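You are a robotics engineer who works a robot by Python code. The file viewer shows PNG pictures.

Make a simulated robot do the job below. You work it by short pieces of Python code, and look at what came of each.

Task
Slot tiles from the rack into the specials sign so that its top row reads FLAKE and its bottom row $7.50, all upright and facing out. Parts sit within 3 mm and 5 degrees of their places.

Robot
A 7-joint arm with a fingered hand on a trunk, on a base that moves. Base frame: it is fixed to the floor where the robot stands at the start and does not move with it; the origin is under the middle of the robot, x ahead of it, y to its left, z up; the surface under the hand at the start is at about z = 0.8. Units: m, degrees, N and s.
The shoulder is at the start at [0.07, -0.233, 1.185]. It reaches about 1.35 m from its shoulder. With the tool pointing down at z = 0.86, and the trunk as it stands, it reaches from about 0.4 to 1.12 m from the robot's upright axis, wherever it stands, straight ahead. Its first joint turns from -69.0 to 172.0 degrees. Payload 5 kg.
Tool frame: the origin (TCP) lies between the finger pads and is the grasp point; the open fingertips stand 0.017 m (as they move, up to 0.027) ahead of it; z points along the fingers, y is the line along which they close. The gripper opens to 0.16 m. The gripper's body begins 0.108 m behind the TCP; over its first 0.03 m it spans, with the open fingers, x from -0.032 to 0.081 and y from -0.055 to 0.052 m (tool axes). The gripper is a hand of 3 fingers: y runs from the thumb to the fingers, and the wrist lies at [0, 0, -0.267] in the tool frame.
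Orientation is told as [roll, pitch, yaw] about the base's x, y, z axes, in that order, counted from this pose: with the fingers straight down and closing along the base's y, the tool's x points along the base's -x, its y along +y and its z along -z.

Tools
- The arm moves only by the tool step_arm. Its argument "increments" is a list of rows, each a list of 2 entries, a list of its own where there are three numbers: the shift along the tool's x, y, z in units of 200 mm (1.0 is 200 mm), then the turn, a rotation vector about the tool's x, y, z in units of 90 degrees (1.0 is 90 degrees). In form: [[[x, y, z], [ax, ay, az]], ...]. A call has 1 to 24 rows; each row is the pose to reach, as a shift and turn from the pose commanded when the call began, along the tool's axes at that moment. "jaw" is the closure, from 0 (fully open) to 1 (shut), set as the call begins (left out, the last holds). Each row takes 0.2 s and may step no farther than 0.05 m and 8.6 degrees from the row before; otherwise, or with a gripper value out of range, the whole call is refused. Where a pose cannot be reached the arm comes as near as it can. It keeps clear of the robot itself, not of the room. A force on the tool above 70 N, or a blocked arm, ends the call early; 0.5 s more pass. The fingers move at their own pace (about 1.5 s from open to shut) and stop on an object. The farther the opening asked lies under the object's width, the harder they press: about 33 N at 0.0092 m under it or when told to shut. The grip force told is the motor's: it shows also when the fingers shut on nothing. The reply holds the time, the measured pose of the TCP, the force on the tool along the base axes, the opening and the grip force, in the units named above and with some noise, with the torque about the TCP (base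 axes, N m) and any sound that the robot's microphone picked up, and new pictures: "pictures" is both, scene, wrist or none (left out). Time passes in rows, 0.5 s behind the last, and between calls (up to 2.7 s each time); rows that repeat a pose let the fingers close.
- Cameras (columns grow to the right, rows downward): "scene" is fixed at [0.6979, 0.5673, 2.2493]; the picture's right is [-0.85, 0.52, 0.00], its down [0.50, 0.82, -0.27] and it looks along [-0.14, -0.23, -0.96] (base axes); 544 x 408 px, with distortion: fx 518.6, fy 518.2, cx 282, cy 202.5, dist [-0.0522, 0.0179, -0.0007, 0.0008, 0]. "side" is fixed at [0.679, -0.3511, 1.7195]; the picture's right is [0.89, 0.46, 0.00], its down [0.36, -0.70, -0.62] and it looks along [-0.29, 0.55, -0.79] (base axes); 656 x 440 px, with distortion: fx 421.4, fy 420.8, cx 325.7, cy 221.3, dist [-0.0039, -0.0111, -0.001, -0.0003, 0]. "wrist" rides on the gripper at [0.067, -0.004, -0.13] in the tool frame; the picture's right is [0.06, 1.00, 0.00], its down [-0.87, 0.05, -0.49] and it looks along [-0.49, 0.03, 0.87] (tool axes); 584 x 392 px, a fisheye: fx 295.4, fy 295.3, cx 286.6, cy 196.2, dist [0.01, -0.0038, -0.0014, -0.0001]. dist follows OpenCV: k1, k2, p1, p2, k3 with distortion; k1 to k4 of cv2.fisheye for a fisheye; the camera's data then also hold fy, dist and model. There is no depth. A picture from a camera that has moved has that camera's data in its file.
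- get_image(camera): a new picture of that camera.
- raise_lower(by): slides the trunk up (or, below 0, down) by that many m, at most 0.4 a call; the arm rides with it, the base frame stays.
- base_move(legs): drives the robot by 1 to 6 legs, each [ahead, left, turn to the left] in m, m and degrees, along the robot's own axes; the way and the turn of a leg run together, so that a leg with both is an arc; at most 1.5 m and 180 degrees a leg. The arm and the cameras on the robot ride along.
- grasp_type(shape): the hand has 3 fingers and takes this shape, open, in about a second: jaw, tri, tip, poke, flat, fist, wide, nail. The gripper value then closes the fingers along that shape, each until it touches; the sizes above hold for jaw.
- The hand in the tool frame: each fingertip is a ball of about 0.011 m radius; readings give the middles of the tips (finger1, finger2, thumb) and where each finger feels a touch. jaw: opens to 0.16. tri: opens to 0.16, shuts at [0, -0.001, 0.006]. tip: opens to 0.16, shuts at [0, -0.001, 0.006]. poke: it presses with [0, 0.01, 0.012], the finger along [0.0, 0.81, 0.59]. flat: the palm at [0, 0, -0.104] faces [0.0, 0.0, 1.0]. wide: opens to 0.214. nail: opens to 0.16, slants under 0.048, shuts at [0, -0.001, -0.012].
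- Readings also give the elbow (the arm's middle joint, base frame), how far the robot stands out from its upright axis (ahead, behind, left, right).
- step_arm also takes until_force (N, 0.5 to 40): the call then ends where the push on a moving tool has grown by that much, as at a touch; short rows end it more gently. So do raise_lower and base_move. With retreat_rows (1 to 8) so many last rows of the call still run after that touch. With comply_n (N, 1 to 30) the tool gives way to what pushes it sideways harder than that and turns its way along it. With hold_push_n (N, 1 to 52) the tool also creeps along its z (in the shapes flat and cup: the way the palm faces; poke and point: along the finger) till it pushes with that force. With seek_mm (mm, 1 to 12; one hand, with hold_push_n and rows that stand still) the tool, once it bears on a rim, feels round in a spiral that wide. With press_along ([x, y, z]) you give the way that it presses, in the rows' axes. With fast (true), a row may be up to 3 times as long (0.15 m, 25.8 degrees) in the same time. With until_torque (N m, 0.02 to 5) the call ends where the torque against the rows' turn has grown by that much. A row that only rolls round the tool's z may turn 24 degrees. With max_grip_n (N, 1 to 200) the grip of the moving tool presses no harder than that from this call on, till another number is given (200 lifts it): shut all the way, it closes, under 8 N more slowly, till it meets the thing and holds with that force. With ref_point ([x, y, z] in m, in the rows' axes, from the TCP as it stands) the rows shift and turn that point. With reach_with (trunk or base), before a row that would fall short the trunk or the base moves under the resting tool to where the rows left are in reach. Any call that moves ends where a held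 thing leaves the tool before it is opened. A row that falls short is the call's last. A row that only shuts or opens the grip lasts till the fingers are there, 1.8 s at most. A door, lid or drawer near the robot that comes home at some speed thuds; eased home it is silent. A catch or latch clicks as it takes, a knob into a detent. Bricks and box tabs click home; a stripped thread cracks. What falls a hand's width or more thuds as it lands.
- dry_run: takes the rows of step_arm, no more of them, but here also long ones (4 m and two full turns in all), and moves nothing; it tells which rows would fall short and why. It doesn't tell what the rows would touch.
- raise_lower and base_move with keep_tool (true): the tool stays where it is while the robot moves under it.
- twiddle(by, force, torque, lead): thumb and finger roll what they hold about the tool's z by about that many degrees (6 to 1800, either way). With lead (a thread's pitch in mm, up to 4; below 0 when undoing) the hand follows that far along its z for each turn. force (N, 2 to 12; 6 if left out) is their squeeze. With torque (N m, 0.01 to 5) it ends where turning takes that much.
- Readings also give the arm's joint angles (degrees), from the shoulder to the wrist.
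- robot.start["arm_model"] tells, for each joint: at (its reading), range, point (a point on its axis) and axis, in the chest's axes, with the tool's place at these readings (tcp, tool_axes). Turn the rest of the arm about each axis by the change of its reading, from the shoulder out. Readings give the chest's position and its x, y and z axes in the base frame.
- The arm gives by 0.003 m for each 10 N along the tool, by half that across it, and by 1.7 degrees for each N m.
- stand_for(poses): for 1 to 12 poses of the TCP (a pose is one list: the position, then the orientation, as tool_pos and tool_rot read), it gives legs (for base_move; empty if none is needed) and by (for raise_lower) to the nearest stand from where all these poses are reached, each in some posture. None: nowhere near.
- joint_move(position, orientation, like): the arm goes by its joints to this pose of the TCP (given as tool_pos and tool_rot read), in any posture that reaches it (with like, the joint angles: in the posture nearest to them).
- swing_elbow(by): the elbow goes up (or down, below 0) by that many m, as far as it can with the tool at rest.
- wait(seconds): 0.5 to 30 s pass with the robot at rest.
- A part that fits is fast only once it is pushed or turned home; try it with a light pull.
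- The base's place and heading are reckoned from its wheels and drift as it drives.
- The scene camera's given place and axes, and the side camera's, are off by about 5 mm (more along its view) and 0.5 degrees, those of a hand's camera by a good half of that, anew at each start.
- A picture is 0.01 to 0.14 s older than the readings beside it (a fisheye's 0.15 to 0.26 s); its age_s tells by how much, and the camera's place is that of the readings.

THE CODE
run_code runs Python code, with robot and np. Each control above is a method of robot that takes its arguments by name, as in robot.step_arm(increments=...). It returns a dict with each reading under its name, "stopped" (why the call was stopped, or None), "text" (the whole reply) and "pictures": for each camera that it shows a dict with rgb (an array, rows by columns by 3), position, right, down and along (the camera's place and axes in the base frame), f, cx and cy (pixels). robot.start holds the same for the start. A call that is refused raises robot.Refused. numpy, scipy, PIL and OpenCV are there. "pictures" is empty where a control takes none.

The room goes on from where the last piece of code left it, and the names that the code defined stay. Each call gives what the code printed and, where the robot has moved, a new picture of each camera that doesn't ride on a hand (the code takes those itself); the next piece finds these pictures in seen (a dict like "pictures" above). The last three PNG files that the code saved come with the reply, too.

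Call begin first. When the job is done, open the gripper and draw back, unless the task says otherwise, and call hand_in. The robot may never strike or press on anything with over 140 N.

Request:
begin()

```text
The code runs in /workdir/runs/start0.
time_s: 0.0
tool_pos: [0.4762, 0.3429, 1.1764]
tool_rot: [0.0, 0.1, 0.0]
wrist_force: [0.3, -0.9, 0.1]
torque: [0.02, -0.02, 0.03]
width: 0.1599
grasp_force: 0.0
shape: jaw
fingertips: [[0.0142, 0.0899, 0.0071], [-0.0151, 0.0899, 0.007], [0.0008, -0.0914, 0.0048]]
joint angles: [129.0, -10.5, -85.3, 93.5, -83.6, 37.9, 107.8]
elbow: [0.4918, -0.0937, 1.53]
trunk travel left (down, up): [-0.575, 0.365]
robot x, y, heading: [-0.0003, 0.0028, 0.2]
stands out: [0.589, 0.28, 0.445, 0.314]
chest position: [0.0011, -0.0013, 1.1852]
chest axes: [[1.0, 0.0, -0.0018], [0.0, 1.0, 0.0001], [0.0018, -0.0001, 1.0]]
at 0 s; pictures: scene, side
```

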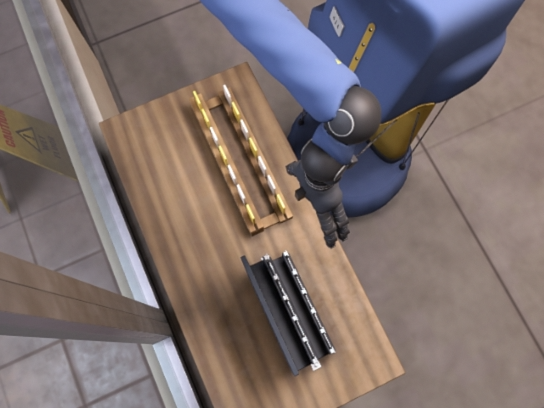

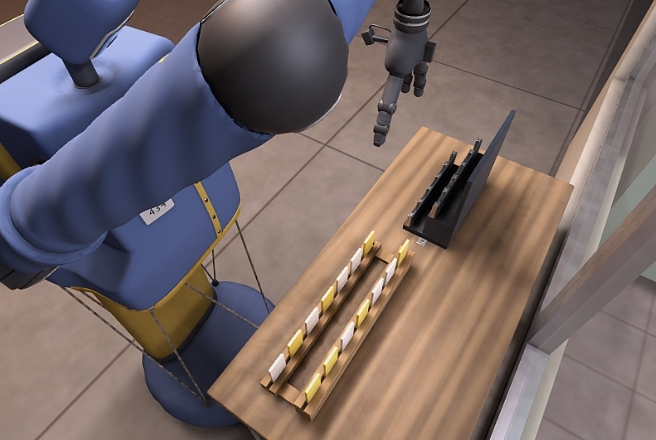

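```python
import json
from PIL import Image
for k,v in robot.start.items():
    if k not in('pictures','text'): print(k,v)
for k,p in robot.start['pictures'].items():
    print(k,{a:b for a,b in p.items() if a!='rgb'})
r=robot.get_image(camera='wrist')
print(r['text'])
p=r['pictures']['wrist']
print({a:b for a,b in p.items() if a!='rgb'})
Image.fromarray(p['rgb']).resize((1168,784),Image.LANCZOS).save('w.png')
Image.fromarray(robot.start['pictures']['scene']['rgb']).resize((1632,1224),Image.LANCZOS).save('sc.png')
Image.fromarray(robot.start['pictures']['side']['rgb']).resize((1640,1100),Image.LANCZOS).save('si.png')
```

```text
stopped None
time_s 0.0
tool_pos [0.4762, 0.3429, 1.1764]
tool_rot [0.0, 0.1, 0.0]
wrist_force [0.3, -0.9, 0.1]
torque [0.02, -0.02, 0.03]
width 0.1599
grasp_force 0.0
shape jaw
fingertips [[0.0142, 0.0899, 0.0071], [-0.0151, 0.0899, 0.007], [0.0008, -0.0914, 0.0048]]
joint angles [129.0, -10.5, -85.3, 93.5, -83.6, 37.9, 107.8]
elbow [0.4918, -0.0937, 1.53]
trunk travel left (down, up) [-0.575, 0.365]
robot x, y, heading [-0.0003, 0.0028, 0.2]
stands out [0.589, 0.28, 0.445, 0.314]
chest position [0.0011, -0.0013, 1.1852]
chest axes [[1.0, 0.0, -0.0018], [0.0, 1.0, 0.0001], [0.0018, -0.0001, 1.0]]
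arm_model {'at': [128.98, -10.49, -85.27, 93.46, -83.64, 37.85, 107.75], 'range': [[-66.0, 170.0], [-23.0, 147.0], [-147.0, 147.0], [2.0, 144.0], [-84.0, 84.0], [-115.0, 115.0], [-172.0, 172.0]], 'point': [[0.0679, -0.1452, -0.0012], [0.0679, -0.2331, -0.0012], [0.1964, -0.2024, 0.1032], [0.4892, -0.0939, 0.3451], [0.4163, 0.3254, 0.331], [0.4715, 0.3431, 0.2567], [0.4717, 0.3431, 0.2017]], 'axis': [[0.0, -1.0, 0.0001], [0.6305, 0.0, -0.7762], [0.7632, 0.1822, 0.6199], [-0.6167, -0.081, 0.783], [0.7502, 0.241, 0.6157], [-0.3054, 0.9522, -0.0006], [0.0027, 0.0002, -1.0]], 'slides': [False, False, False, False, False, False, False], 'tcp': [0.4723, 0.3431, -0.01], 'tool_axes': [[-1.0, -0.0006, -0.0027], [-0.0006, 1.0, 0.0002], [0.0027, 0.0002, -1.0]]}
scene {'position': array([0.6979, 0.5673, 2.2493]), 'right': array([-0.8527,  0.5223,  0.    ]), 'down': array([ 0.5025,  0.8203, -0.273 ]), 'along': array([-0.1426, -0.2328, -0.962 ]), 'f': 518.6, 'cx': 282.0, 'cy': 202.5, 'fy': 518.2, 'dist': array([-0.0522,  0.0179, -0.0007,  0.0008,  0.    ]), 'model': 'radial', 'age_s': 0.079}
wrist {'position': array([0.4097, 0.3398, 1.3039]), 'right': array([-0.064 ,  0.9979,  0.0018]), 'down': array([0.8692, 0.0548, 0.4913]), 'along': array([ 0.4902,  0.033 , -0.8709]), 'f': 295.4, 'cx': 286.6, 'cy': 196.2, 'fy': 295.3, 'dist': array([ 0.01  , -0.0038, -0.0014, -0.0001]), 'model': 'fisheye', 'age_s': 0.227}
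side {'position': array([ 0.679 , -0.3511,  1.7195]), 'right': array([0.8864, 0.4629, 0.    ]), 'down': array([ 0.3643, -0.6977, -0.6168]), 'along': array([-0.2855,  0.5468, -0.7871]), 'f': 421.4, 'cx': 325.7, 'cy': 221.3, 'fy': 420.8, 'dist': array([-0.0039, -0.0111, -0.001 , -0.0003,  0.    ]), 'model': 'radial', 'age_s': 0.097}
taken
{'position': array([0.4097, 0.3398, 1.3039]), 'right': array([-0.064 ,  0.9979,  0.0018]), 'down': array([0.8692, 0.0548, 0.4913]), 'along': array([ 0.4902,  0.033 , -0.8709]), 'f': 295.4, 'cx': 286.6, 'cy': 196.2, 'fy': 295.3, 'dist': array([ 0.01  , -0.0038, -0.0014, -0.0001]), 'model': 'fisheye', 'age_s': 0.227}
at 0 s; pictures: w.png, sc.png, si.png
```

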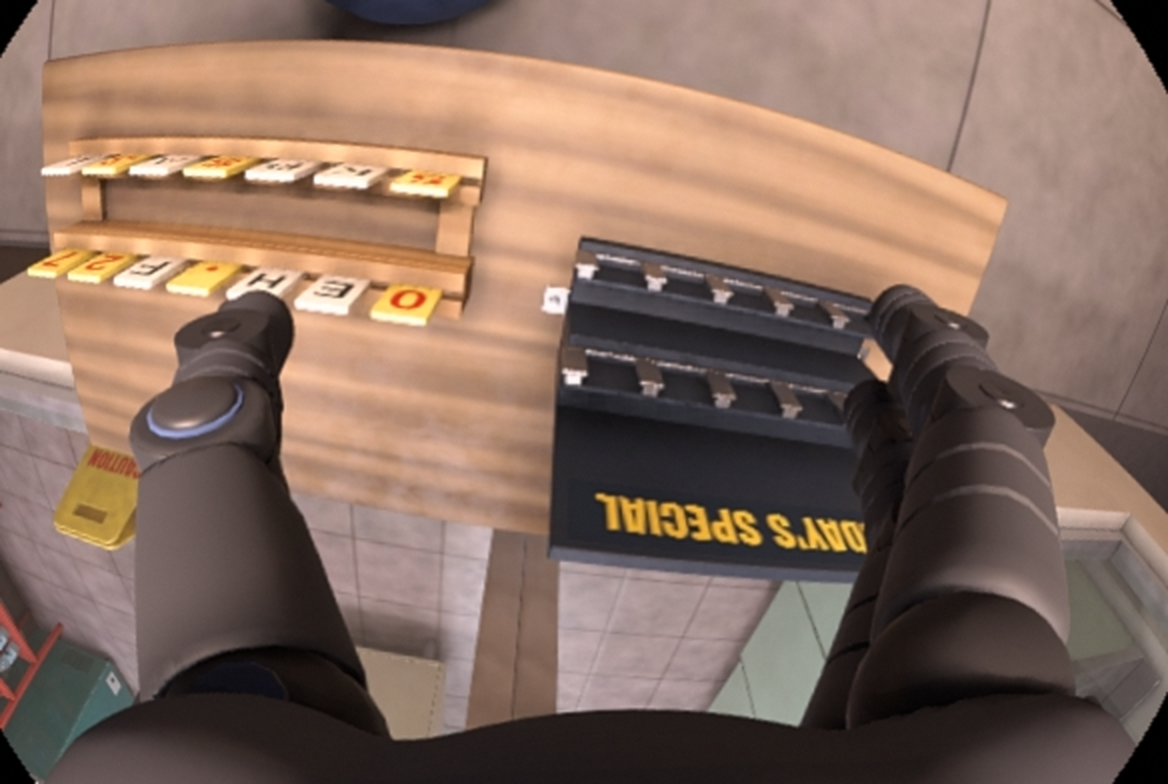

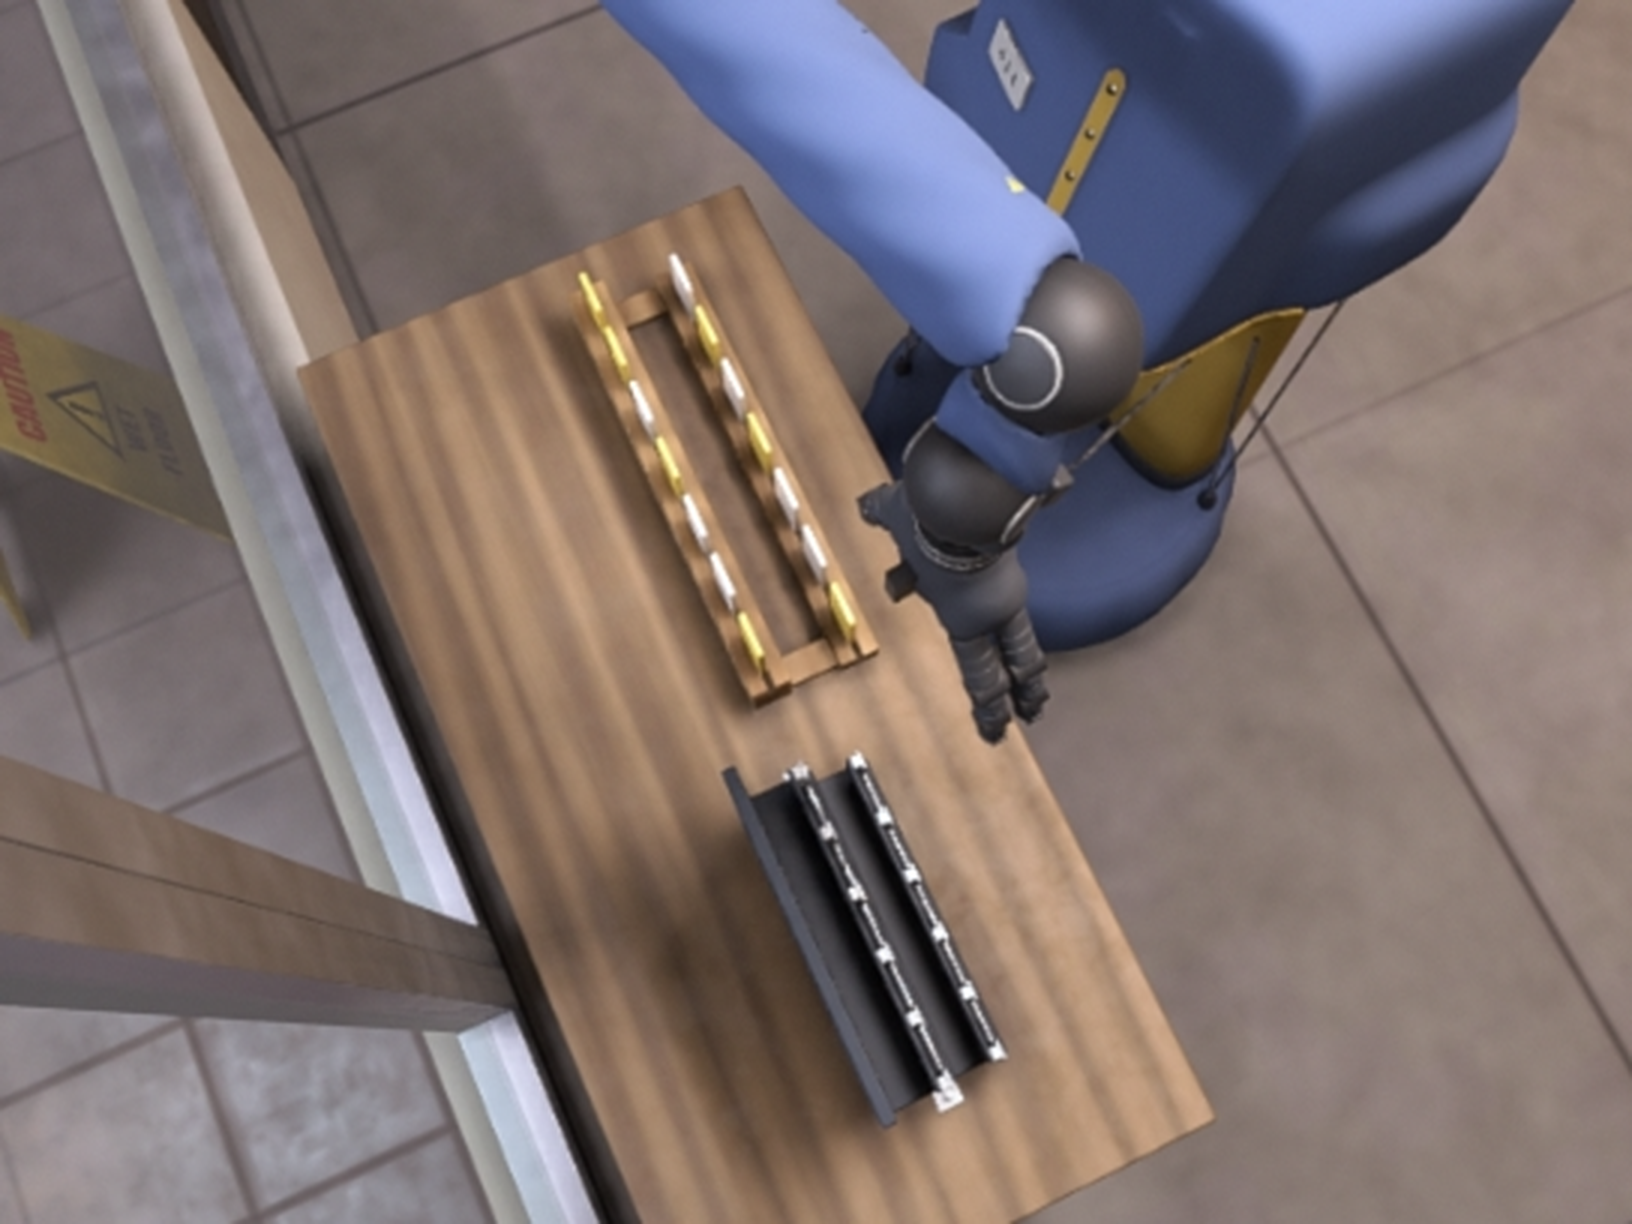

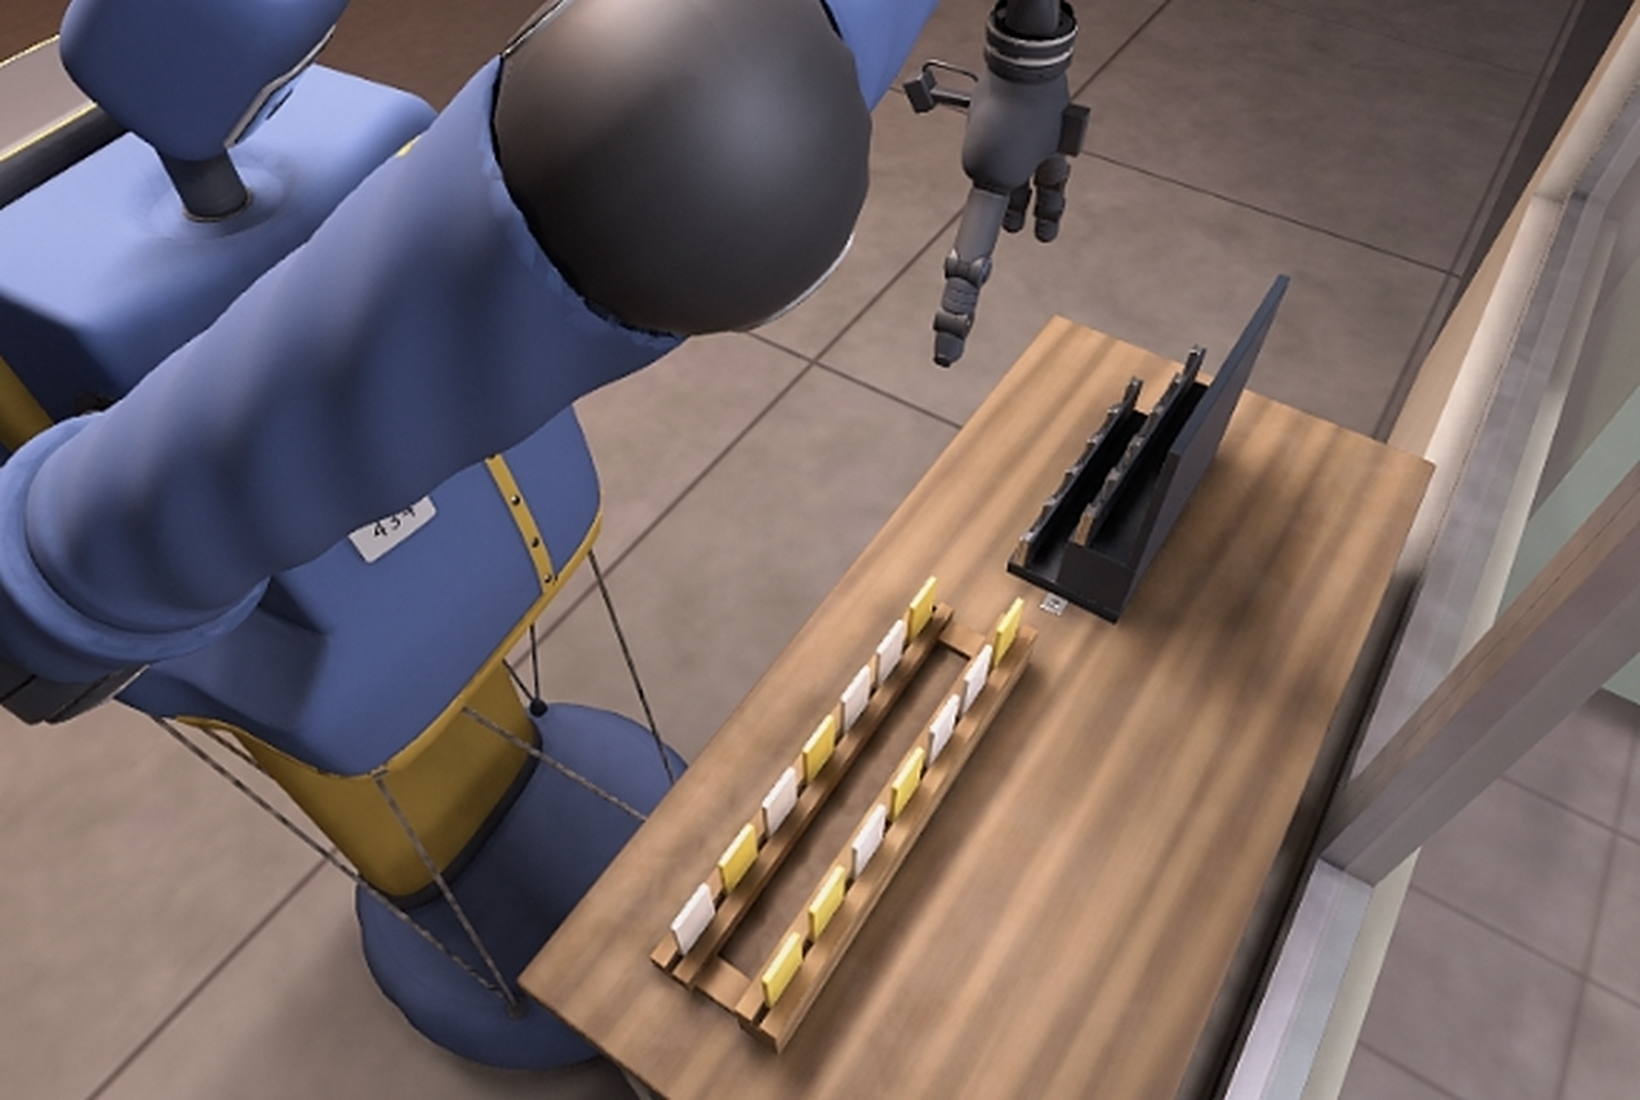

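```python
import cv2, numpy as np
from scipy.spatial.transform import Rotation as Rot
from scipy.optimize import least_squares
from PIL import Image, ImageDraw
np.set_printoptions(precision=4,suppress=True,linewidth=150)
R0=np.diag([-1.,1,-1])
def rpy2R(rpy): return Rot.from_euler('xyz',rpy,degrees=True).as_matrix()@R0
def R2rpy(R): return Rot.from_matrix(R@R0.T).as_euler('xyz',degrees=True)
def camR(p):
    M=np.array([p['right'],p['down'],p['along']],float).T
    u,s,vt=np.linalg.svd(M); return u@vt
def proj(p,X):
    X=np.atleast_2d(np.array(X,float)); c=(X-p['position'])@camR(p)
    d=p['dist']
    if p['model']=='fisheye':
        r=np.hypot(c[:,0],c[:,1]); th=np.arctan2(r,c[:,2])
        td=th*(1+d[0]*th**2+d[1]*th**4+d[2]*th**6+d[3]*th**8)
        s=td/np.maximum(r,1e-12); x=c[:,0]*s;y=c[:,1]*s
    else:
        a=c[:,0]/c[:,2];b=c[:,1]/c[:,2];r2=a*a+b*b
        k=1+d[0]*r2+d[1]*r2**2+d[4]*r2**3
        x=a*k+2*d[2]*a*b+d[3]*(r2+2*a*a); y=b*k+d[2]*(r2+2*b*b)+2*d[3]*a*b
    return np.stack([x*p['f']+p['cx'],y*p['fy']+p['cy']],1)
def ray(p,uv):
    x=(uv[0]-p['cx'])/p['f'];y=(uv[1]-p['cy'])/p['fy'];d=p['dist']
    if p['model']=='fisheye':
        td=np.hypot(x,y);th=td
        for i in range(20): th=td/(1+d[0]*th**2+d[1]*th**4+d[2]*th**6+d[3]*th**8)
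        v=np.array([np.sin(th)*x/max(td,1e-12),np.sin(th)*y/max(td,1e-12),np.cos(th)])
    else:
        q=cv2.undistortPoints(np.array([[[x,y]]]),np.eye(3),np.array(d))[0,0]
        v=np.array([q[0],q[1],1]);v/=np.linalg.norm(v)
    return camR(p)@v
def tri(obs):
    A=np.zeros((3,3));b=np.zeros(3)
    for p,uv in obs:
        v=ray(p,uv);M=np.eye(3)-np.outer(v,v);A+=M;b+=M@p['position']
    X=np.linalg.solve(A,b)
    return X,[round(float(np.linalg.norm(proj(p,X)[0]-uv)),1) for p,uv in obs]
def onz(p,uv,z):
    v=ray(p,uv);return p['position']+v*(z-p['position'][2])/v[2]
W0=p;SC0=robot.start['pictures']['scene'];SI0=robot.start['pictures']['side']
def u(x,y,s): return np.array([(x+.5)/s-.5,(y+.5)/s-.5])
pts={'table corner ny':[(SC0,u(740,186,3)),(SI0,u(520,980,2.5)),(W0,u(45,62,2))],
'table corner py':[(SC0,u(1214,1117,3)),(SI0,u(1057,316,2.5)),(W0,u(1006,199,2))],
'board top ny':[(SC0,u(730,769,3)),(SI0,u(1176,455,2.5)),(W0,u(550,553,2))],
'board top py':[(SC0,u(889,1123,3)),(SI0,u(1284,276,2.5))],
'post top row ny':[(SC0,u(798,772,3)),(SI0,u(1087,513,2.5)),(W0,u(574,376,2))],
'post top row py':[(SC0,u(944,1085,3)),(SI0,u(1198,349,2.5))],
'post bot row ny':[(SC0,u(857,761,3)),(SI0,u(1026,540,2.5)),(W0,u(586,270,2))],
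'post bot row py':[(SC0,u(995,1052,3)),(SI0,u(1135,381,2.5))],
'tile0 top':[(SC0,u(750,640,3)),(SI0,u(1012,612,2.5)),(W0,u(400,321,2))],
'tile$ top':[(SC0,u(843,610,3)),(SI0,u(923,590,2.5)),(W0,u(420,193,2))],
'tile7 top':[(SC0,u(590,297,3)),(SI0,u(782,955,2.5)),(W0,u(46,274,2))],
'tileL top':[(SC0,u(681,278,3)),(SI0,u(689,907,2.5)),(W0,u(60,173,2))],
}
for k,o in pts.items(): print(k,tri(o))
```

```text
table corner ny (array([ 0.3321, -0.2347,  0.7955]), [2.0, 1.9, 3.3])
table corner py (array([0.446 , 0.7904, 0.7998]), [1.7, 2.0, 4.0])
board top ny (array([0.6637, 0.3435, 1.0567]), [1.3, 2.2, 4.2])
board top py (array([0.6964, 0.6286, 1.0675]), [1.5, 1.4])
post top row ny (array([0.6083, 0.3538, 0.9381]), [2.7, 1.7, 4.0])
post top row py (array([0.6433, 0.6329, 0.9484]), [1.5, 1.3])
post bot row ny (array([0.5544, 0.3599, 0.861 ]), [1.9, 1.2, 3.6])
post bot row py (array([0.5889, 0.6363, 0.8753]), [1.3, 1.2])
tile0 top (array([0.5824, 0.2259, 0.9167]), [2.4, 1.6, 4.4])
tile$ top (array([0.4927, 0.2359, 0.884 ]), [2.4, 1.1, 3.4])
tile7 top (array([ 0.5416, -0.1439,  0.9102]), [2.3, 1.8, 3.0])
tileL top (array([ 0.4519, -0.1349,  0.8752]), [2.0, 1.2, 2.2])
at 0 s; pictures: none, as the robot has not moved
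```

```python
for yaw in (83.5,-96.5):
    poses=[[0.452,-0.135,0.87,0,0,yaw],[0.54,-0.14,0.9,0,0,yaw],[0.49,0.236,0.87,0,0,yaw],[0.58,0.226,0.9,0,0,yaw],[0.56,0.38,0.88,0,0,yaw],[0.585,0.61,0.88,0,0,yaw],[0.61,0.38,0.96,0,0,yaw],[0.64,0.61,0.96,0,0,yaw],[0.64,0.61,1.05,0,0,yaw],[0.452,-0.135,1.05,0,0,yaw]]
    try:
        r=robot.stand_for(poses=poses);print(yaw,r['text'])
    except Exception as e: print('err',e)
r=robot.wait(seconds=0.5);print(r['text'])
r=robot.wait(seconds=0.5);print(r['text'])
```

```text
83.5 legs: [[0.0, 0.3, 0.0]]
by: 0.0
-96.5 legs: [[-0.075, 0.225, 0.0], [0.0, 0.0, 15.0]]
by: 0.0
time_s: 0.5
tool_pos: [0.4763, 0.3428, 1.1763]
tool_rot: [0.0, 0.1, 0.0]
wrist_force: [0.7, 0.2, -0.3]
mean force: [-0.15, -0.03, -0.2]
torque: [-0.02, 0.0, 0.0]
width: 0.1599
grasp_force: 0.0
shape: jaw
fingertips: [[0.0142, 0.0899, 0.0071], [-0.0151, 0.0899, 0.007], [0.0008, -0.0914, 0.0048]]
joint angles: [128.9, -10.5, -85.3, 93.5, -83.6, 37.9, 107.7]
elbow: [0.4918, -0.0937, 1.53]
trunk travel left (down, up): [-0.575, 0.365]
robot x, y, heading: [-0.0003, 0.0028, 0.2]
stands out: [0.59, 0.28, 0.445, 0.314]
chest position: [0.0012, -0.0013, 1.1852]
chest axes: [[1.0, 0.0, -0.0018], [0.0, 1.0, 0.0001], [0.0018, -0.0001, 1.0]]
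time_s: 1.0
tool_pos: [0.4764, 0.343, 1.1764]
tool_rot: [0.0, 0.1, 0.0]
wrist_force: [0.0, 0.2, -0.6]
mean force: [-0.04, -0.05, 0.28]
torque: [0.01, 0.0, -0.03]
width: 0.1599
grasp_force: 0.1
shape: jaw
fingertips: [[0.0142, 0.0899, 0.0071], [-0.0151, 0.0899, 0.007], [0.0008, -0.0914, 0.0048]]
joint angles: [129.0, -10.5, -85.3, 93.4, -83.7, 37.9, 107.7]
elbow: [0.4918, -0.0937, 1.53]
trunk travel left (down, up): [-0.575, 0.365]
robot x, y, heading: [-0.0003, 0.0028, 0.2]
stands out: [0.589, 0.28, 0.445, 0.314]
chest position: [0.0012, -0.0013, 1.1852]
chest axes: [[1.0, 0.0, -0.0018], [0.0, 1.0, 0.0001], [0.0018, -0.0001, 1.0]]
at 1 s; pictures: scene, side
```

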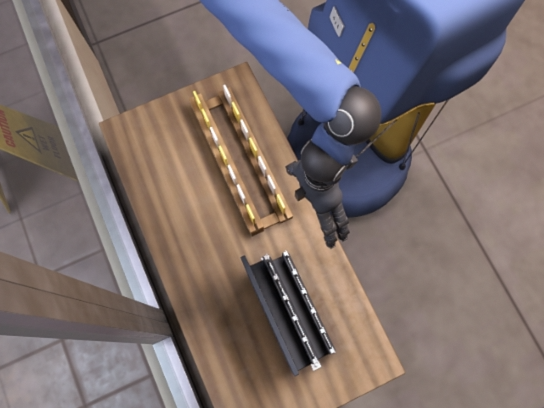

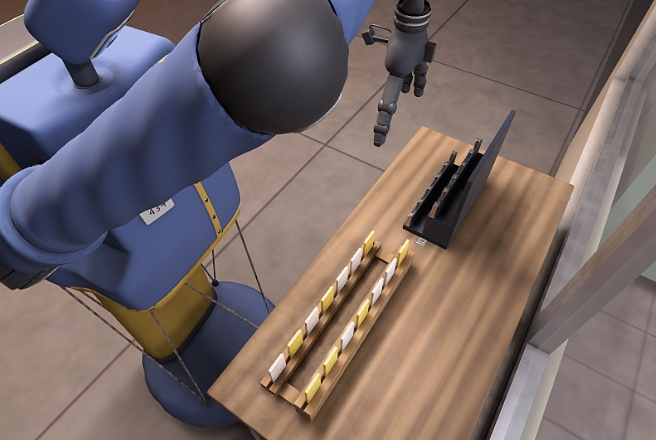

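```python
AM=robot.start['arm_model']
AT=np.array(AM['at']);RG=np.array(AM['range']);PT=np.array(AM['point']);AX=np.array(AM['axis']);AX/=np.linalg.norm(AX,axis=1)[:,None]
TC=np.array(AM['tcp']);TA=np.array(AM['tool_axes']).T
def rv(a,t):
    K=np.array([[0,-a[2],a[1]],[a[2],0,-a[0]],[-a[1],a[0],0]]);return np.eye(3)+np.sin(t)*K+(1-np.cos(t))*K@K
def fk(q,allp=False):
    R=np.eye(3);t=np.zeros(3);ps=[]
    for i in range(7):
        ps.append(R@PT[i]+t)
        Ri=rv(AX[i],np.radians(q[i]-AT[i]));ti=PT[i]-Ri@PT[i]
        t=R@ti+t;R=R@Ri
    if allp: return R@TC+t,R@TA,ps
    return R@TC+t,R@TA
def ik(pos,R,chest,q0,w=0.002):
    mid=RG.mean(1);half=(RG[:,1]-RG[:,0])/2
    def f(q):
        p_,R_=fk(q)
        return np.r_[(p_+chest-pos)*10,Rot.from_matrix(R_@R.T).as_rotvec()*3,w*10*((q-mid)/half)**3]
    s=least_squares(f,np.clip(q0,RG[:,0]+.1,RG[:,1]-.1),bounds=(RG[:,0],RG[:,1]),max_nfev=60)
    return s.x,np.linalg.norm(s.fun[:6]),np.min(np.minimum(s.x-RG[:,0],RG[:,1]-s.x))
import time;t0=time.time()
P=[[0.452,-0.135,0.87],[0.58,0.226,0.9],[0.585,0.61,0.88],[0.64,0.61,1.05],[0.452,-0.135,1.05]]
for bx,by,bz in [(0,0.3,1.185),(-0.1,0.3,1.185),(-0.1,0.45,1.185),(-0.1,0.45,1.35),(-0.1,0.3,1.35),(-0.1,0.45,1.5),(-0.2,0.45,1.35)]:
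    for yaw in (83.5,-96.5):
        out=[]
        for pp in P:
            q0=np.array([100,10,-70,90,-60,40,107.7-yaw*0.7])
            best=None
            for j7 in (-120,0,120):
                q0[6]=j7
                q,e,m=ik(np.array(pp),rpy2R([0,0,yaw]),np.array([bx,by,bz]),q0)
                sc=m if e<0.01 else -1
                if best is None or sc>best[0]: best=(sc,q)
            out.append((round(best[0]),round(best[1][6])))
        print(bx,by,bz,yaw,out)
print(time.time()-t0)
```

```text
0 0.3 1.185 83.5 [(0, -23), (17, 13), (12, 25), (13, 18), (-1, -24)]
0 0.3 1.185 -96.5 [(0, 157), (5, -167), (11, -153), (11, -158), (-1, -172)]
-0.1 0.3 1.185 83.5 [(4, -28), (20, 2), (11, 13), (9, 6), (0, -30)]
-0.1 0.3 1.185 -96.5 [(4, 152), (0, -172), (9, -162), (7, -164), (0, 150)]
-0.1 0.45 1.185 83.5 [(0, -49), (16, -11), (23, 13), (22, 5), (-1, -46)]
-0.1 0.45 1.185 -96.5 [(0, 131), (3, 169), (8, -164), (3, -169), (-1, -172)]
-0.1 0.45 1.35 83.5 [(8, -53), (18, -13), (22, 9), (22, 6), (0, -49)]
-0.1 0.45 1.35 -96.5 [(8, 127), (6, 166), (4, -168), (3, -169), (0, 131)]
-0.1 0.3 1.35 83.5 [(11, -32), (21, -1), (11, 9), (10, 7), (4, -28)]
-0.1 0.3 1.35 -96.5 [(11, 148), (0, -172), (6, -166), (6, -166), (4, 152)]
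-0.1 0.45 1.5 83.5 [(20, -58), (20, -20), (20, 1), (21, 3), (5, -52)]
-0.1 0.45 1.5 -96.5 [(20, 121), (14, 158), (0, -172), (1, -171), (5, 128)]
-0.2 0.45 1.35 83.5 [(11, -54), (18, -22), (20, -3), (20, -6), (2, -52)]
-0.2 0.45 1.35 -96.5 [(11, 126), (15, 157), (0, 172), (1, 171), (2, 128)]
32.547358989715576
at 1 s; pictures: none, as the robot has not moved
```

```python
r=robot.raise_lower(by=0.25);print(r['text'])
r=robot.base_move(legs=[[-0.09,0.40,0]]);print(r['text'])
```

```text
time_s: 4.7
tool_pos: [0.4771, 0.3424, 1.4254]
tool_rot: [0.0, 0.1, 0.0]
wrist_force: [-0.3, -0.1, -0.4]
torque: [0.01, 0.0, -0.03]
width: 0.1599
grasp_force: 0.1
shape: jaw
fingertips: [[0.0142, 0.0899, 0.0071], [-0.0151, 0.0899, 0.007], [0.0008, -0.0914, 0.0048]]
joint angles: [128.9, -10.5, -85.2, 93.4, -83.7, 37.8, 107.7]
elbow: [0.4925, -0.0953, 1.7814]
trunk travel left (down, up): [-0.825, 0.115]
robot x, y, heading: [-0.0003, 0.0028, 0.2]
stands out: [0.59, 0.28, 0.445, 0.314]
chest position: [0.0023, -0.0004, 1.4348]
chest axes: [[1.0, 0.0, -0.0019], [0.0, 1.0, 0.0001], [0.0019, -0.0001, 1.0]]
time_s: 7.5
tool_pos: [0.378, 0.7663, 1.4262]
tool_rot: [0.0, 0.1, 0.7]
wrist_force: [0.0, -0.5, -0.2]
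torque: [0.02, -0.01, 0.02]
width: 0.16
grasp_force: 0.0
shape: jaw
fingertips: [[0.0148, 0.0897, 0.0062], [-0.0151, 0.0901, 0.0061], [0.0008, -0.0914, 0.0048]]
joint angles: [129.0, -10.5, -85.2, 93.4, -83.8, 37.9, 107.6]
elbow: [0.3952, 0.3292, 1.7802]
trunk travel left (down, up): [-0.824, 0.116]
robot x, y, heading: [-0.0946, 0.4195, 1.0]
stands out: [0.59, 0.28, 0.445, 0.314]
chest position: [-0.0928, 0.4183, 1.435]
chest axes: [[0.9999, 0.0116, -0.002], [-0.0116, 0.9999, 0.0004], [0.002, -0.0004, 1.0]]
at 7 s; pictures: scene, side
```

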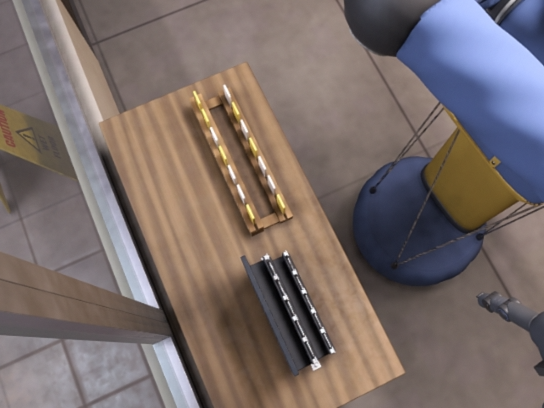

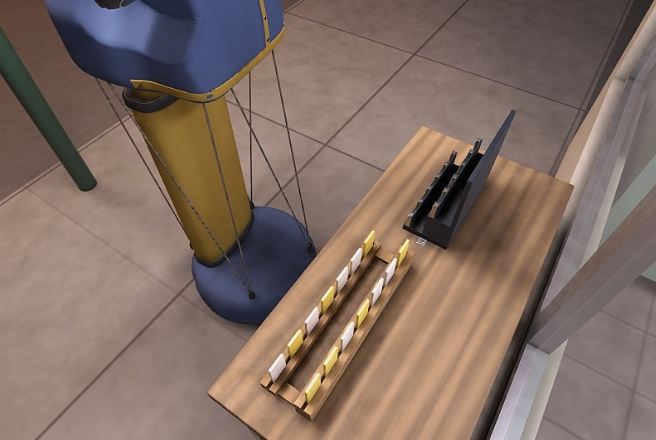

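```python
LAST=r
def pose(r=None):
    r=r or LAST
    return np.array(r['tool_pos']),rpy2R(r['tool_rot'])
def brief(r):
    keys=['tool_pos','tool_rot','wrist_force','mean force','torque','width','grasp_force','stopped']
    s=' '.join(f"{k}={r[k]}" for k in keys if k in r and r[k] is not None)
    extra=[l for l in r['text'].split('\n') if not any(l.startswith(k) for k in ['time_s','tool_pos','tool_rot','wrist_force','mean force','torque','width','grasp_force','shape','fingertips','joint angles','elbow','trunk','robot x','stands','chest'])]
    print(s,extra if extra else '')
def rows_to(p0,Ra,p1,Rb,step=0.04,ang=7,nmin=1):
    d=Ra.T@(p1-p0);w=Rot.from_matrix(Ra.T@Rb).as_rotvec(degrees=True)
    n=max(nmin,int(np.ceil(np.linalg.norm(d)/step)),int(np.ceil(np.linalg.norm(w)/ang)))
    return [[(d*k/n/0.2).tolist(),(w*k/n/90).tolist()] for k in range(1,n+1)]
def step(rows,**kw):
    global LAST
    LAST=robot.step_arm(increments=rows,**kw);return LAST
def goto(p1,Rb=None,step_=0.04,ang=7,hold=1,fine=False,quiet=False,**kw):
    p1=np.array(p1,float)
    if Rb is None: Rb=pose()[1]
    Rb=np.array(Rb,float)
    if Rb.shape==(3,): Rb=rpy2R(Rb)
    for it in range(6):
        p0,Ra=pose()
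        rows=rows_to(p0,Ra,p1,Rb,step_,ang)
        done=len(rows)+hold<=24
        rows=rows+[rows[-1]]*hold if done else rows[:22]
        r=step(rows,**kw)
        if r['stopped']: print('STOPPED',r['stopped']);break
        if done: break
    if fine and not r['stopped']:
        for it in range(2):
            p0,Ra=pose()
            if np.linalg.norm(p0-p1)<0.0005 and np.degrees(Rot.from_matrix(Ra.T@Rb).magnitude())<0.25: break
            rows=rows_to(p0,Ra,p1,Rb);r=step(rows+[rows[-1]])
    if not quiet: brief(r)
    return r
PICS={}
def snap(name,cam='wrist',scale=2,rot=False,save=True):
    global LAST
    r=robot.get_image(camera=cam);p=r['pictures'][cam];p['tool']=pose();PICS[name]=p
    if save:
        im=Image.fromarray(p['rgb']);im=im.resize((int(im.width*scale),int(im.height*scale)),Image.LANCZOS)
        if rot: im=im.rotate(180)
        im.save(name+'.png')
    return p
goto([0.40,0.40,1.25],[0,0,0])
print(LAST['joint angles'])
goto([0.40,0.12,1.05],[0,-25,-6.5])
print(LAST['joint angles'],LAST['chest position'])
snap('a1',rot=True);
```

```text
tool_pos=[0.3991, 0.3977, 1.2486] tool_rot=[0.0, 0.0, 0.2] wrist_force=[0.4, -0.7, 0.3] torque=[-0.03, -0.02, -0.02] width=0.16 grasp_force=0.1 ["joints allow a turn about the tool's z of: [60.0, -280.0]"]
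[127.7, 24.6, -106.7, 135.0, -65.4, 23.7, 111.0]
tool_pos=[0.4, 0.306, 1.1803] tool_rot=[-0.7, -7.4, -2.3] wrist_force=[0.6, 0.4, -0.7] torque=[0.0, 0.01, -0.02] width=0.16 grasp_force=0.1 ['out of reach, approached as far as the arm can: row 4 (row 4: joint 3, 4 at its end (1 is at the shoulder); short by 0.038 m and 4.0 degrees)', "joints allow a turn about the tool's z of: [60.0, -280.0]"]
[150.0, 11.7, -146.7, 144.0, -29.2, 7.1, 111.3] [-0.0932, 0.4164, 1.4352]
at 14 s; pictures: scene, side, a1.png
```

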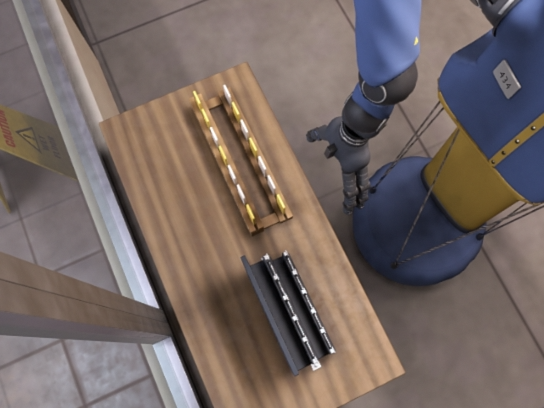

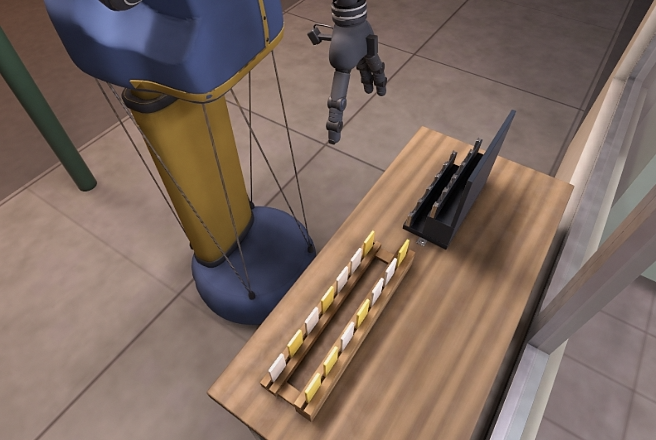

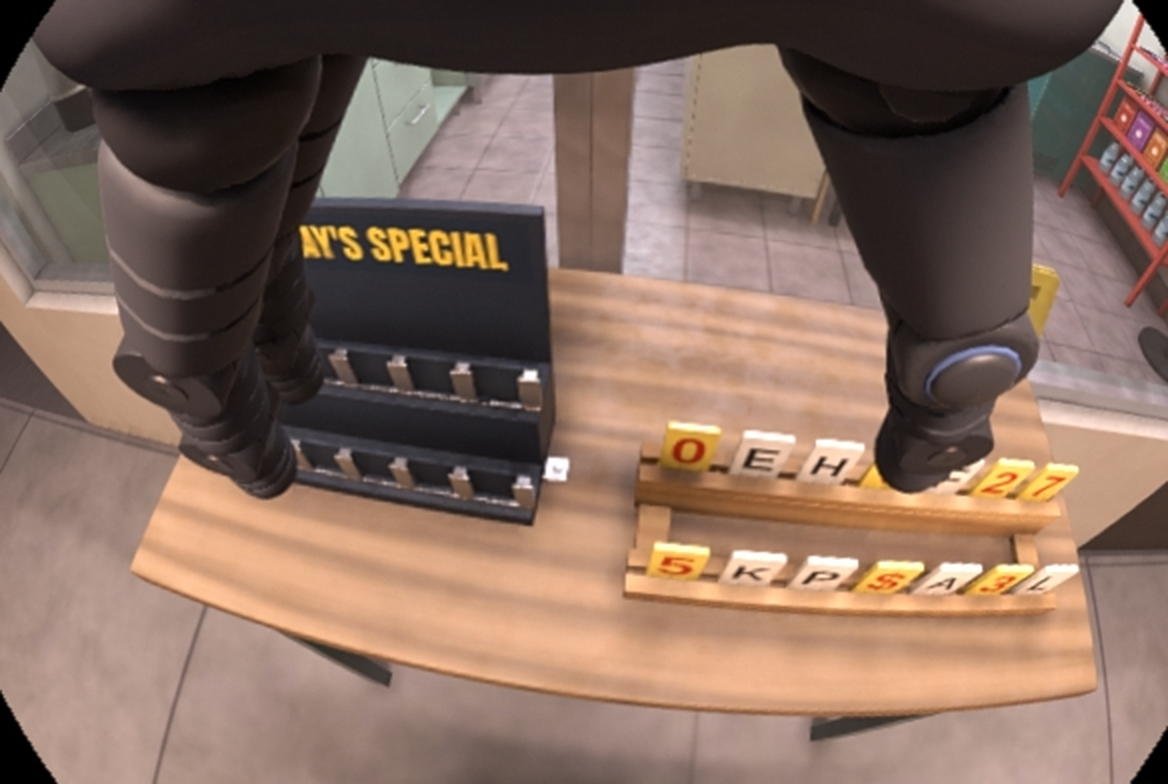

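```python
goto([0.50,0.25,1.12],[0,-5,-6.5]);print(LAST['joint angles'])
goto([0.49,0.15,1.0],[0,-10,-6.5]);print(LAST['joint angles'])
robot.wait(seconds=0.5);snap('a2',rot=True)
goto([0.48,0.03,1.0],[0,-10,-6.5],hold=3);print(LAST['joint angles'])
snap('a3',rot=True)
goto([0.47,-0.09,1.0],[0,-10,-6.5],hold=3);print(LAST['joint angles'])
snap('a4',rot=True);
```

```text
tool_pos=[0.4984, 0.2513, 1.1229] tool_rot=[-0.4, -4.8, -6.4] wrist_force=[0.6, 0.2, -1.1] torque=[0.0, 0.01, 0.0] width=0.16 grasp_force=0.0 ["joints allow a turn about the tool's z of: [70.0, -270.0]"]
[132.7, 28.4, -140.1, 132.1, -48.4, 7.0, 98.4]
tool_pos=[0.4918, 0.1469, 0.9982] tool_rot=[0.3, -10.0, -6.4] wrist_force=[0.2, -0.2, 0.4] torque=[0.01, 0.0, -0.02] width=0.16 grasp_force=0.0 ["joints allow a turn about the tool's z of: [80.0, -250.0]"]
[112.2, 48.4, -132.0, 132.6, -60.5, -15.3, 84.2]
tool_pos=[0.4778, 0.0321, 1.0027] tool_rot=[-0.1, -10.0, -6.8] wrist_force=[0.2, 0.1, -0.8] mean force=[-0.36, -0.81, 0.05] torque=[0.03, 0.01, 0.01] width=0.16 grasp_force=0.1 ["joints allow a turn about the tool's z of: [100.0, -240.0]"]
[112.3, 65.4, -129.1, 132.0, -66.6, -15.1, 69.3]
tool_pos=[0.4732, -0.0872, 0.997] tool_rot=[0.1, -10.0, -6.2] wrist_force=[0.4, 1.0, -0.2] mean force=[-0.19, -0.26, 0.12] torque=[0.01, -0.06, 0.0] width=0.16 grasp_force=0.0 ["joints allow a turn about the tool's z of: [120.0, -220.0]"]
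[107.4, 80.3, -121.9, 125.3, -69.7, -13.7, 49.2]
at 21 s; pictures: scene, side, a2.png, a3.png, a4.png
```

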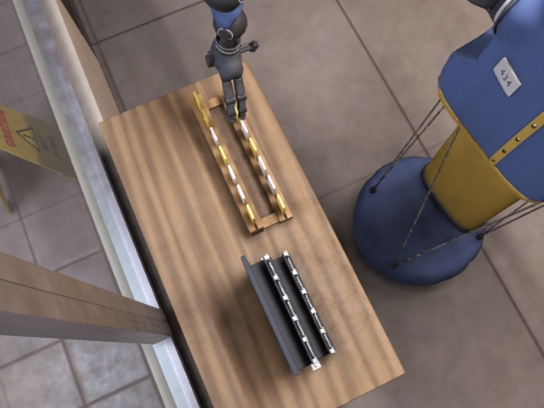

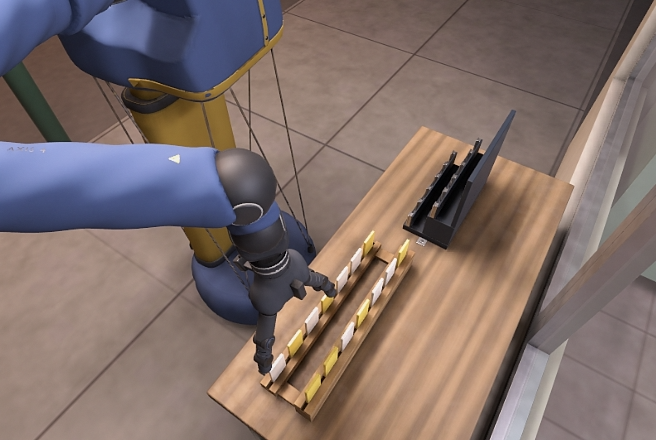

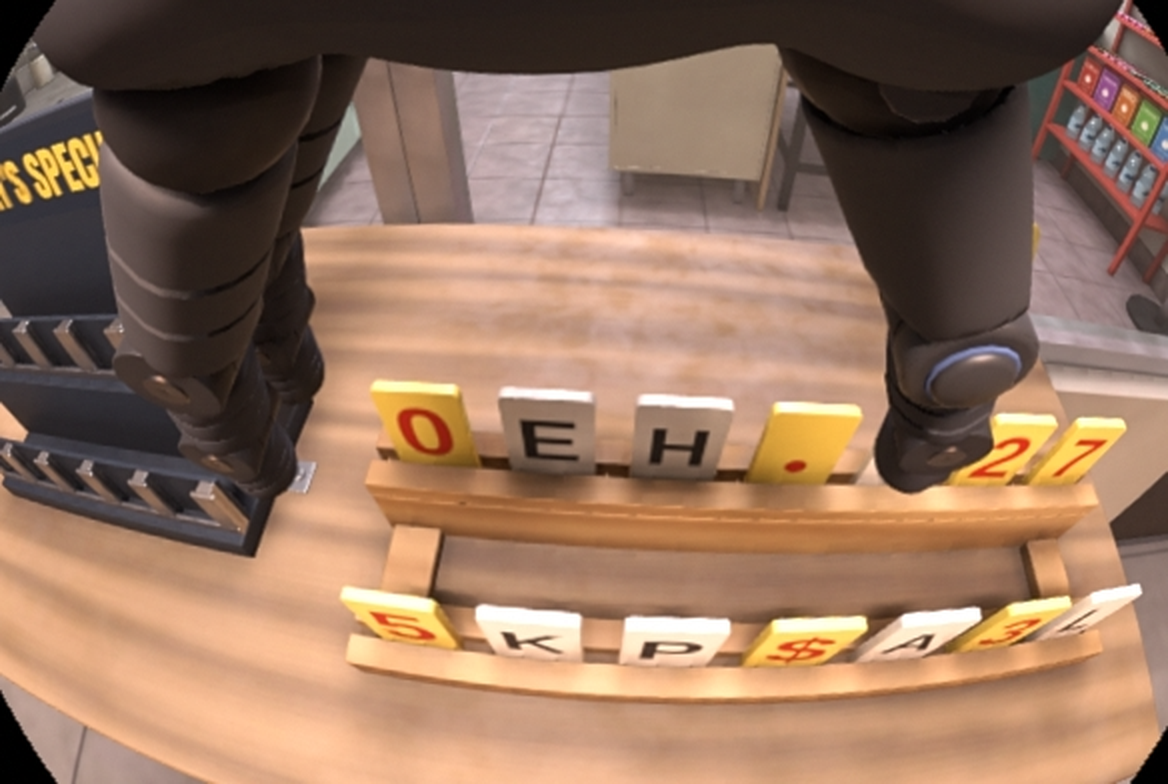

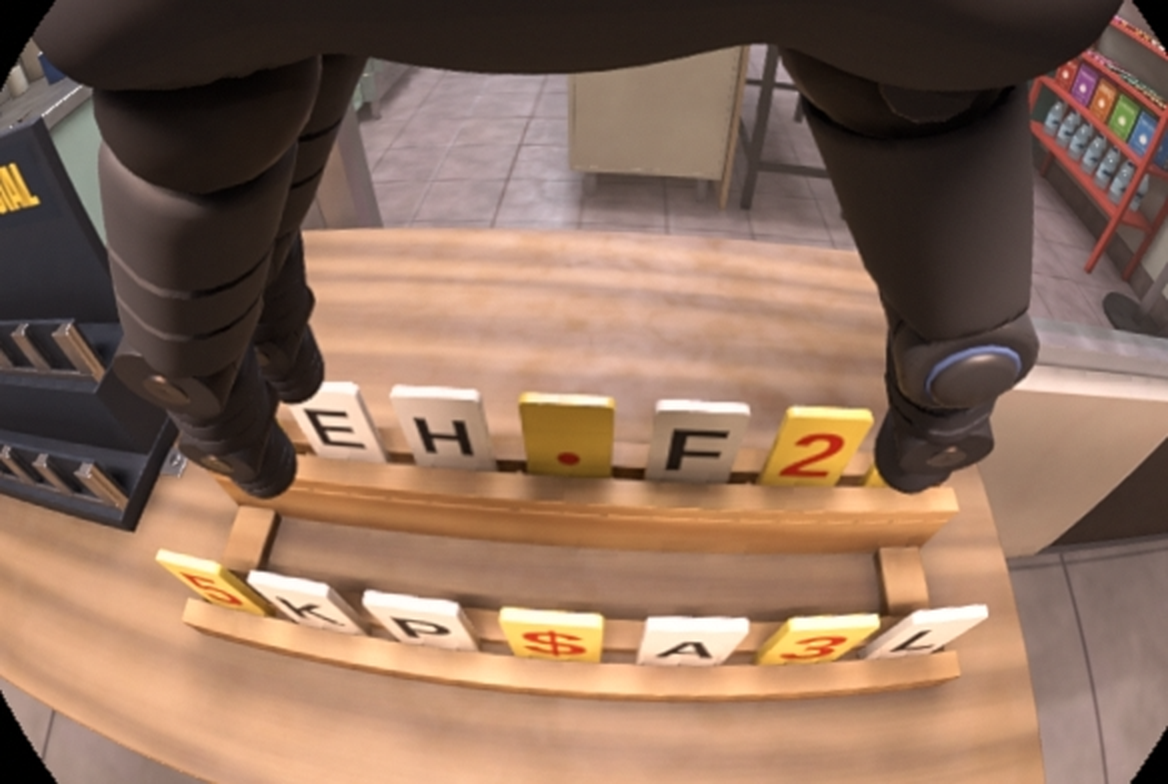

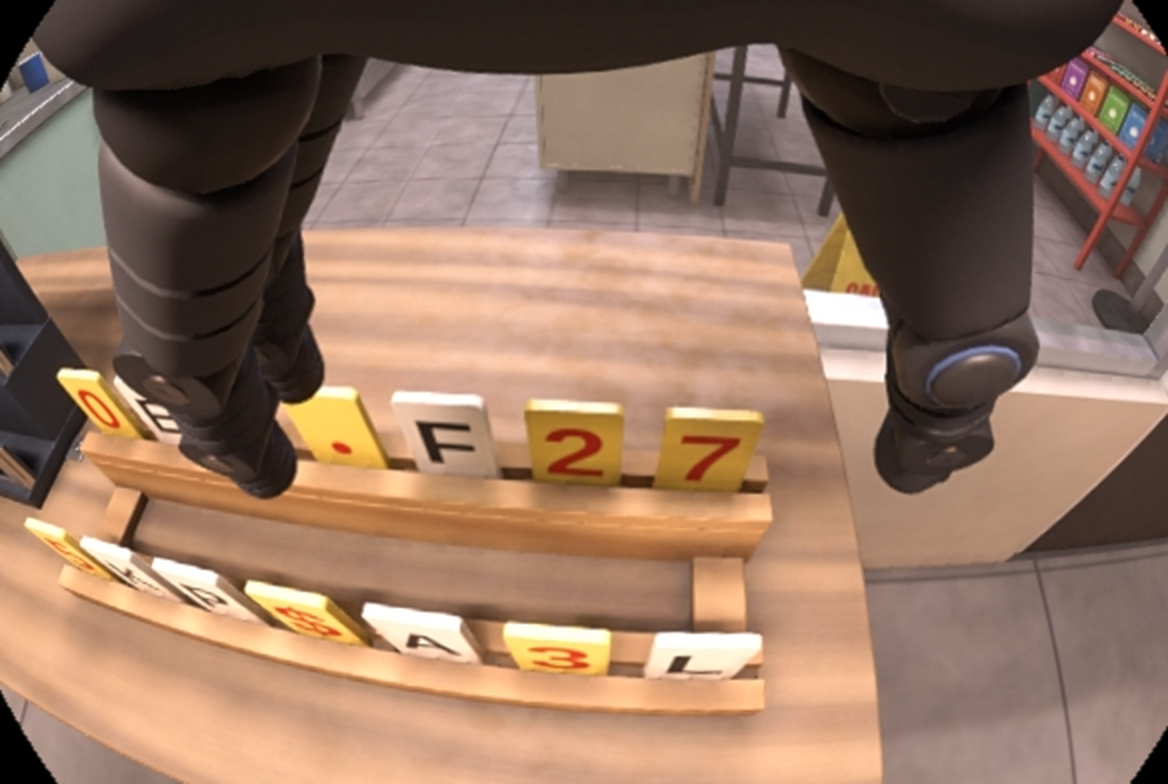

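```python
def wait(s=0.5):
    global LAST
    LAST=robot.wait(seconds=s);return LAST
brief(wait());brief(wait())
goto([0.52,0.25,1.06],[0,-10,-6.5],hold=3);brief(wait())
goto([0.53,0.39,1.02],[0,-10,-6.5],hold=3);brief(wait());print(LAST['joint angles'])
snap('b1',rot=True)
goto([0.54,0.50,1.02],[0,-10,-6.5],hold=3);brief(wait());print(LAST['joint angles'])
snap('b2',rot=True)
goto([0.555,0.61,1.02],[0,-10,-6.5],hold=3);brief(wait());print(LAST['joint angles'])
snap('b3',rot=True);
```

```text
tool_pos=[0.4733, -0.087, 0.997] tool_rot=[0.1, -10.0, -6.2] wrist_force=[0.0, 1.0, -0.3] mean force=[-0.09, 0.02, 0.0] torque=[0.02, 0.0, -0.01] width=0.16 grasp_force=0.0 
tool_pos=[0.4734, -0.0869, 0.997] tool_rot=[0.1, -10.0, -6.2] wrist_force=[-0.3, -0.2, 0.2] mean force=[-0.31, 0.17, -0.21] torque=[-0.01, -0.02, -0.01] width=0.16 grasp_force=0.0 
tool_pos=[0.52, 0.2464, 1.0598] tool_rot=[0.0, -10.1, -6.3] wrist_force=[-0.2, 0.2, -0.3] mean force=[-0.11, 0.69, 0.02] torque=[0.05, 0.03, -0.01] width=0.16 grasp_force=0.1 ["joints allow a turn about the tool's z of: [70.0, -270.0]"]
tool_pos=[0.5199, 0.2461, 1.0597] tool_rot=[0.0, -10.1, -6.3] wrist_force=[0.5, -0.1, 0.0] mean force=[-0.07, -0.49, -0.06] torque=[-0.01, 0.02, 0.01] width=0.16 grasp_force=0.0 
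tool_pos=[0.5312, 0.3915, 1.0209] tool_rot=[0.1, -10.0, -6.8] wrist_force=[-0.7, -0.3, 0.1] mean force=[0.06, 0.43, -0.01] torque=[0.01, -0.01, 0.02] width=0.16 grasp_force=0.3 ["joints allow a turn about the tool's z of: [60.0, -280.0]"]
tool_pos=[0.5312, 0.3913, 1.0209] tool_rot=[0.0, -10.0, -6.9] wrist_force=[0.2, 0.6, -0.3] mean force=[-0.01, 0.06, -0.51] torque=[0.02, -0.02, 0.02] width=0.16 grasp_force=0.2 
[103.1, 22.0, -115.0, 122.6, -69.5, -9.9, 105.6]
tool_pos=[0.5394, 0.4999, 1.0195] tool_rot=[-0.1, -9.9, -6.3] wrist_force=[-0.5, -0.2, -0.3] mean force=[0.27, 0.05, 0.09] torque=[0.05, 0.02, 0.02] width=0.16 grasp_force=0.1 ["joints allow a turn about the tool's z of: [60.0, -290.0]"]
tool_pos=[0.5394, 0.4997, 1.0195] tool_rot=[-0.1, -9.9, -6.3] wrist_force=[-0.4, 0.3, 0.2] mean force=[0.05, -0.07, 0.28] torque=[-0.03, 0.0, 0.01] width=0.16 grasp_force=0.1 
[101.7, 10.9, -112.6, 114.5, -70.2, -7.2, 109.0]
tool_pos=[0.5552, 0.6078, 1.0231] tool_rot=[-0.1, -9.9, -6.3] wrist_force=[-0.7, -0.6, -0.6] mean force=[-0.01, 0.24, 0.21] torque=[0.02, 0.0, -0.01] width=0.16 grasp_force=0.1 ["joints allow a turn about the tool's z of: [60.0, -290.0]"]
tool_pos=[0.5555, 0.6076, 1.0228] tool_rot=[-0.1, -9.9, -6.3] wrist_force=[0.5, 0.1, 0.9] mean force=[0.02, 0.06, 0.22] torque=[-0.01, 0.01, -0.02] width=0.16 grasp_force=0.0 
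[101.1, 0.4, -110.4, 103.4, -71.1, -3.1, 109.2]
at 32 s; pictures: scene, side, b1.png, b2.png, b3.png
```

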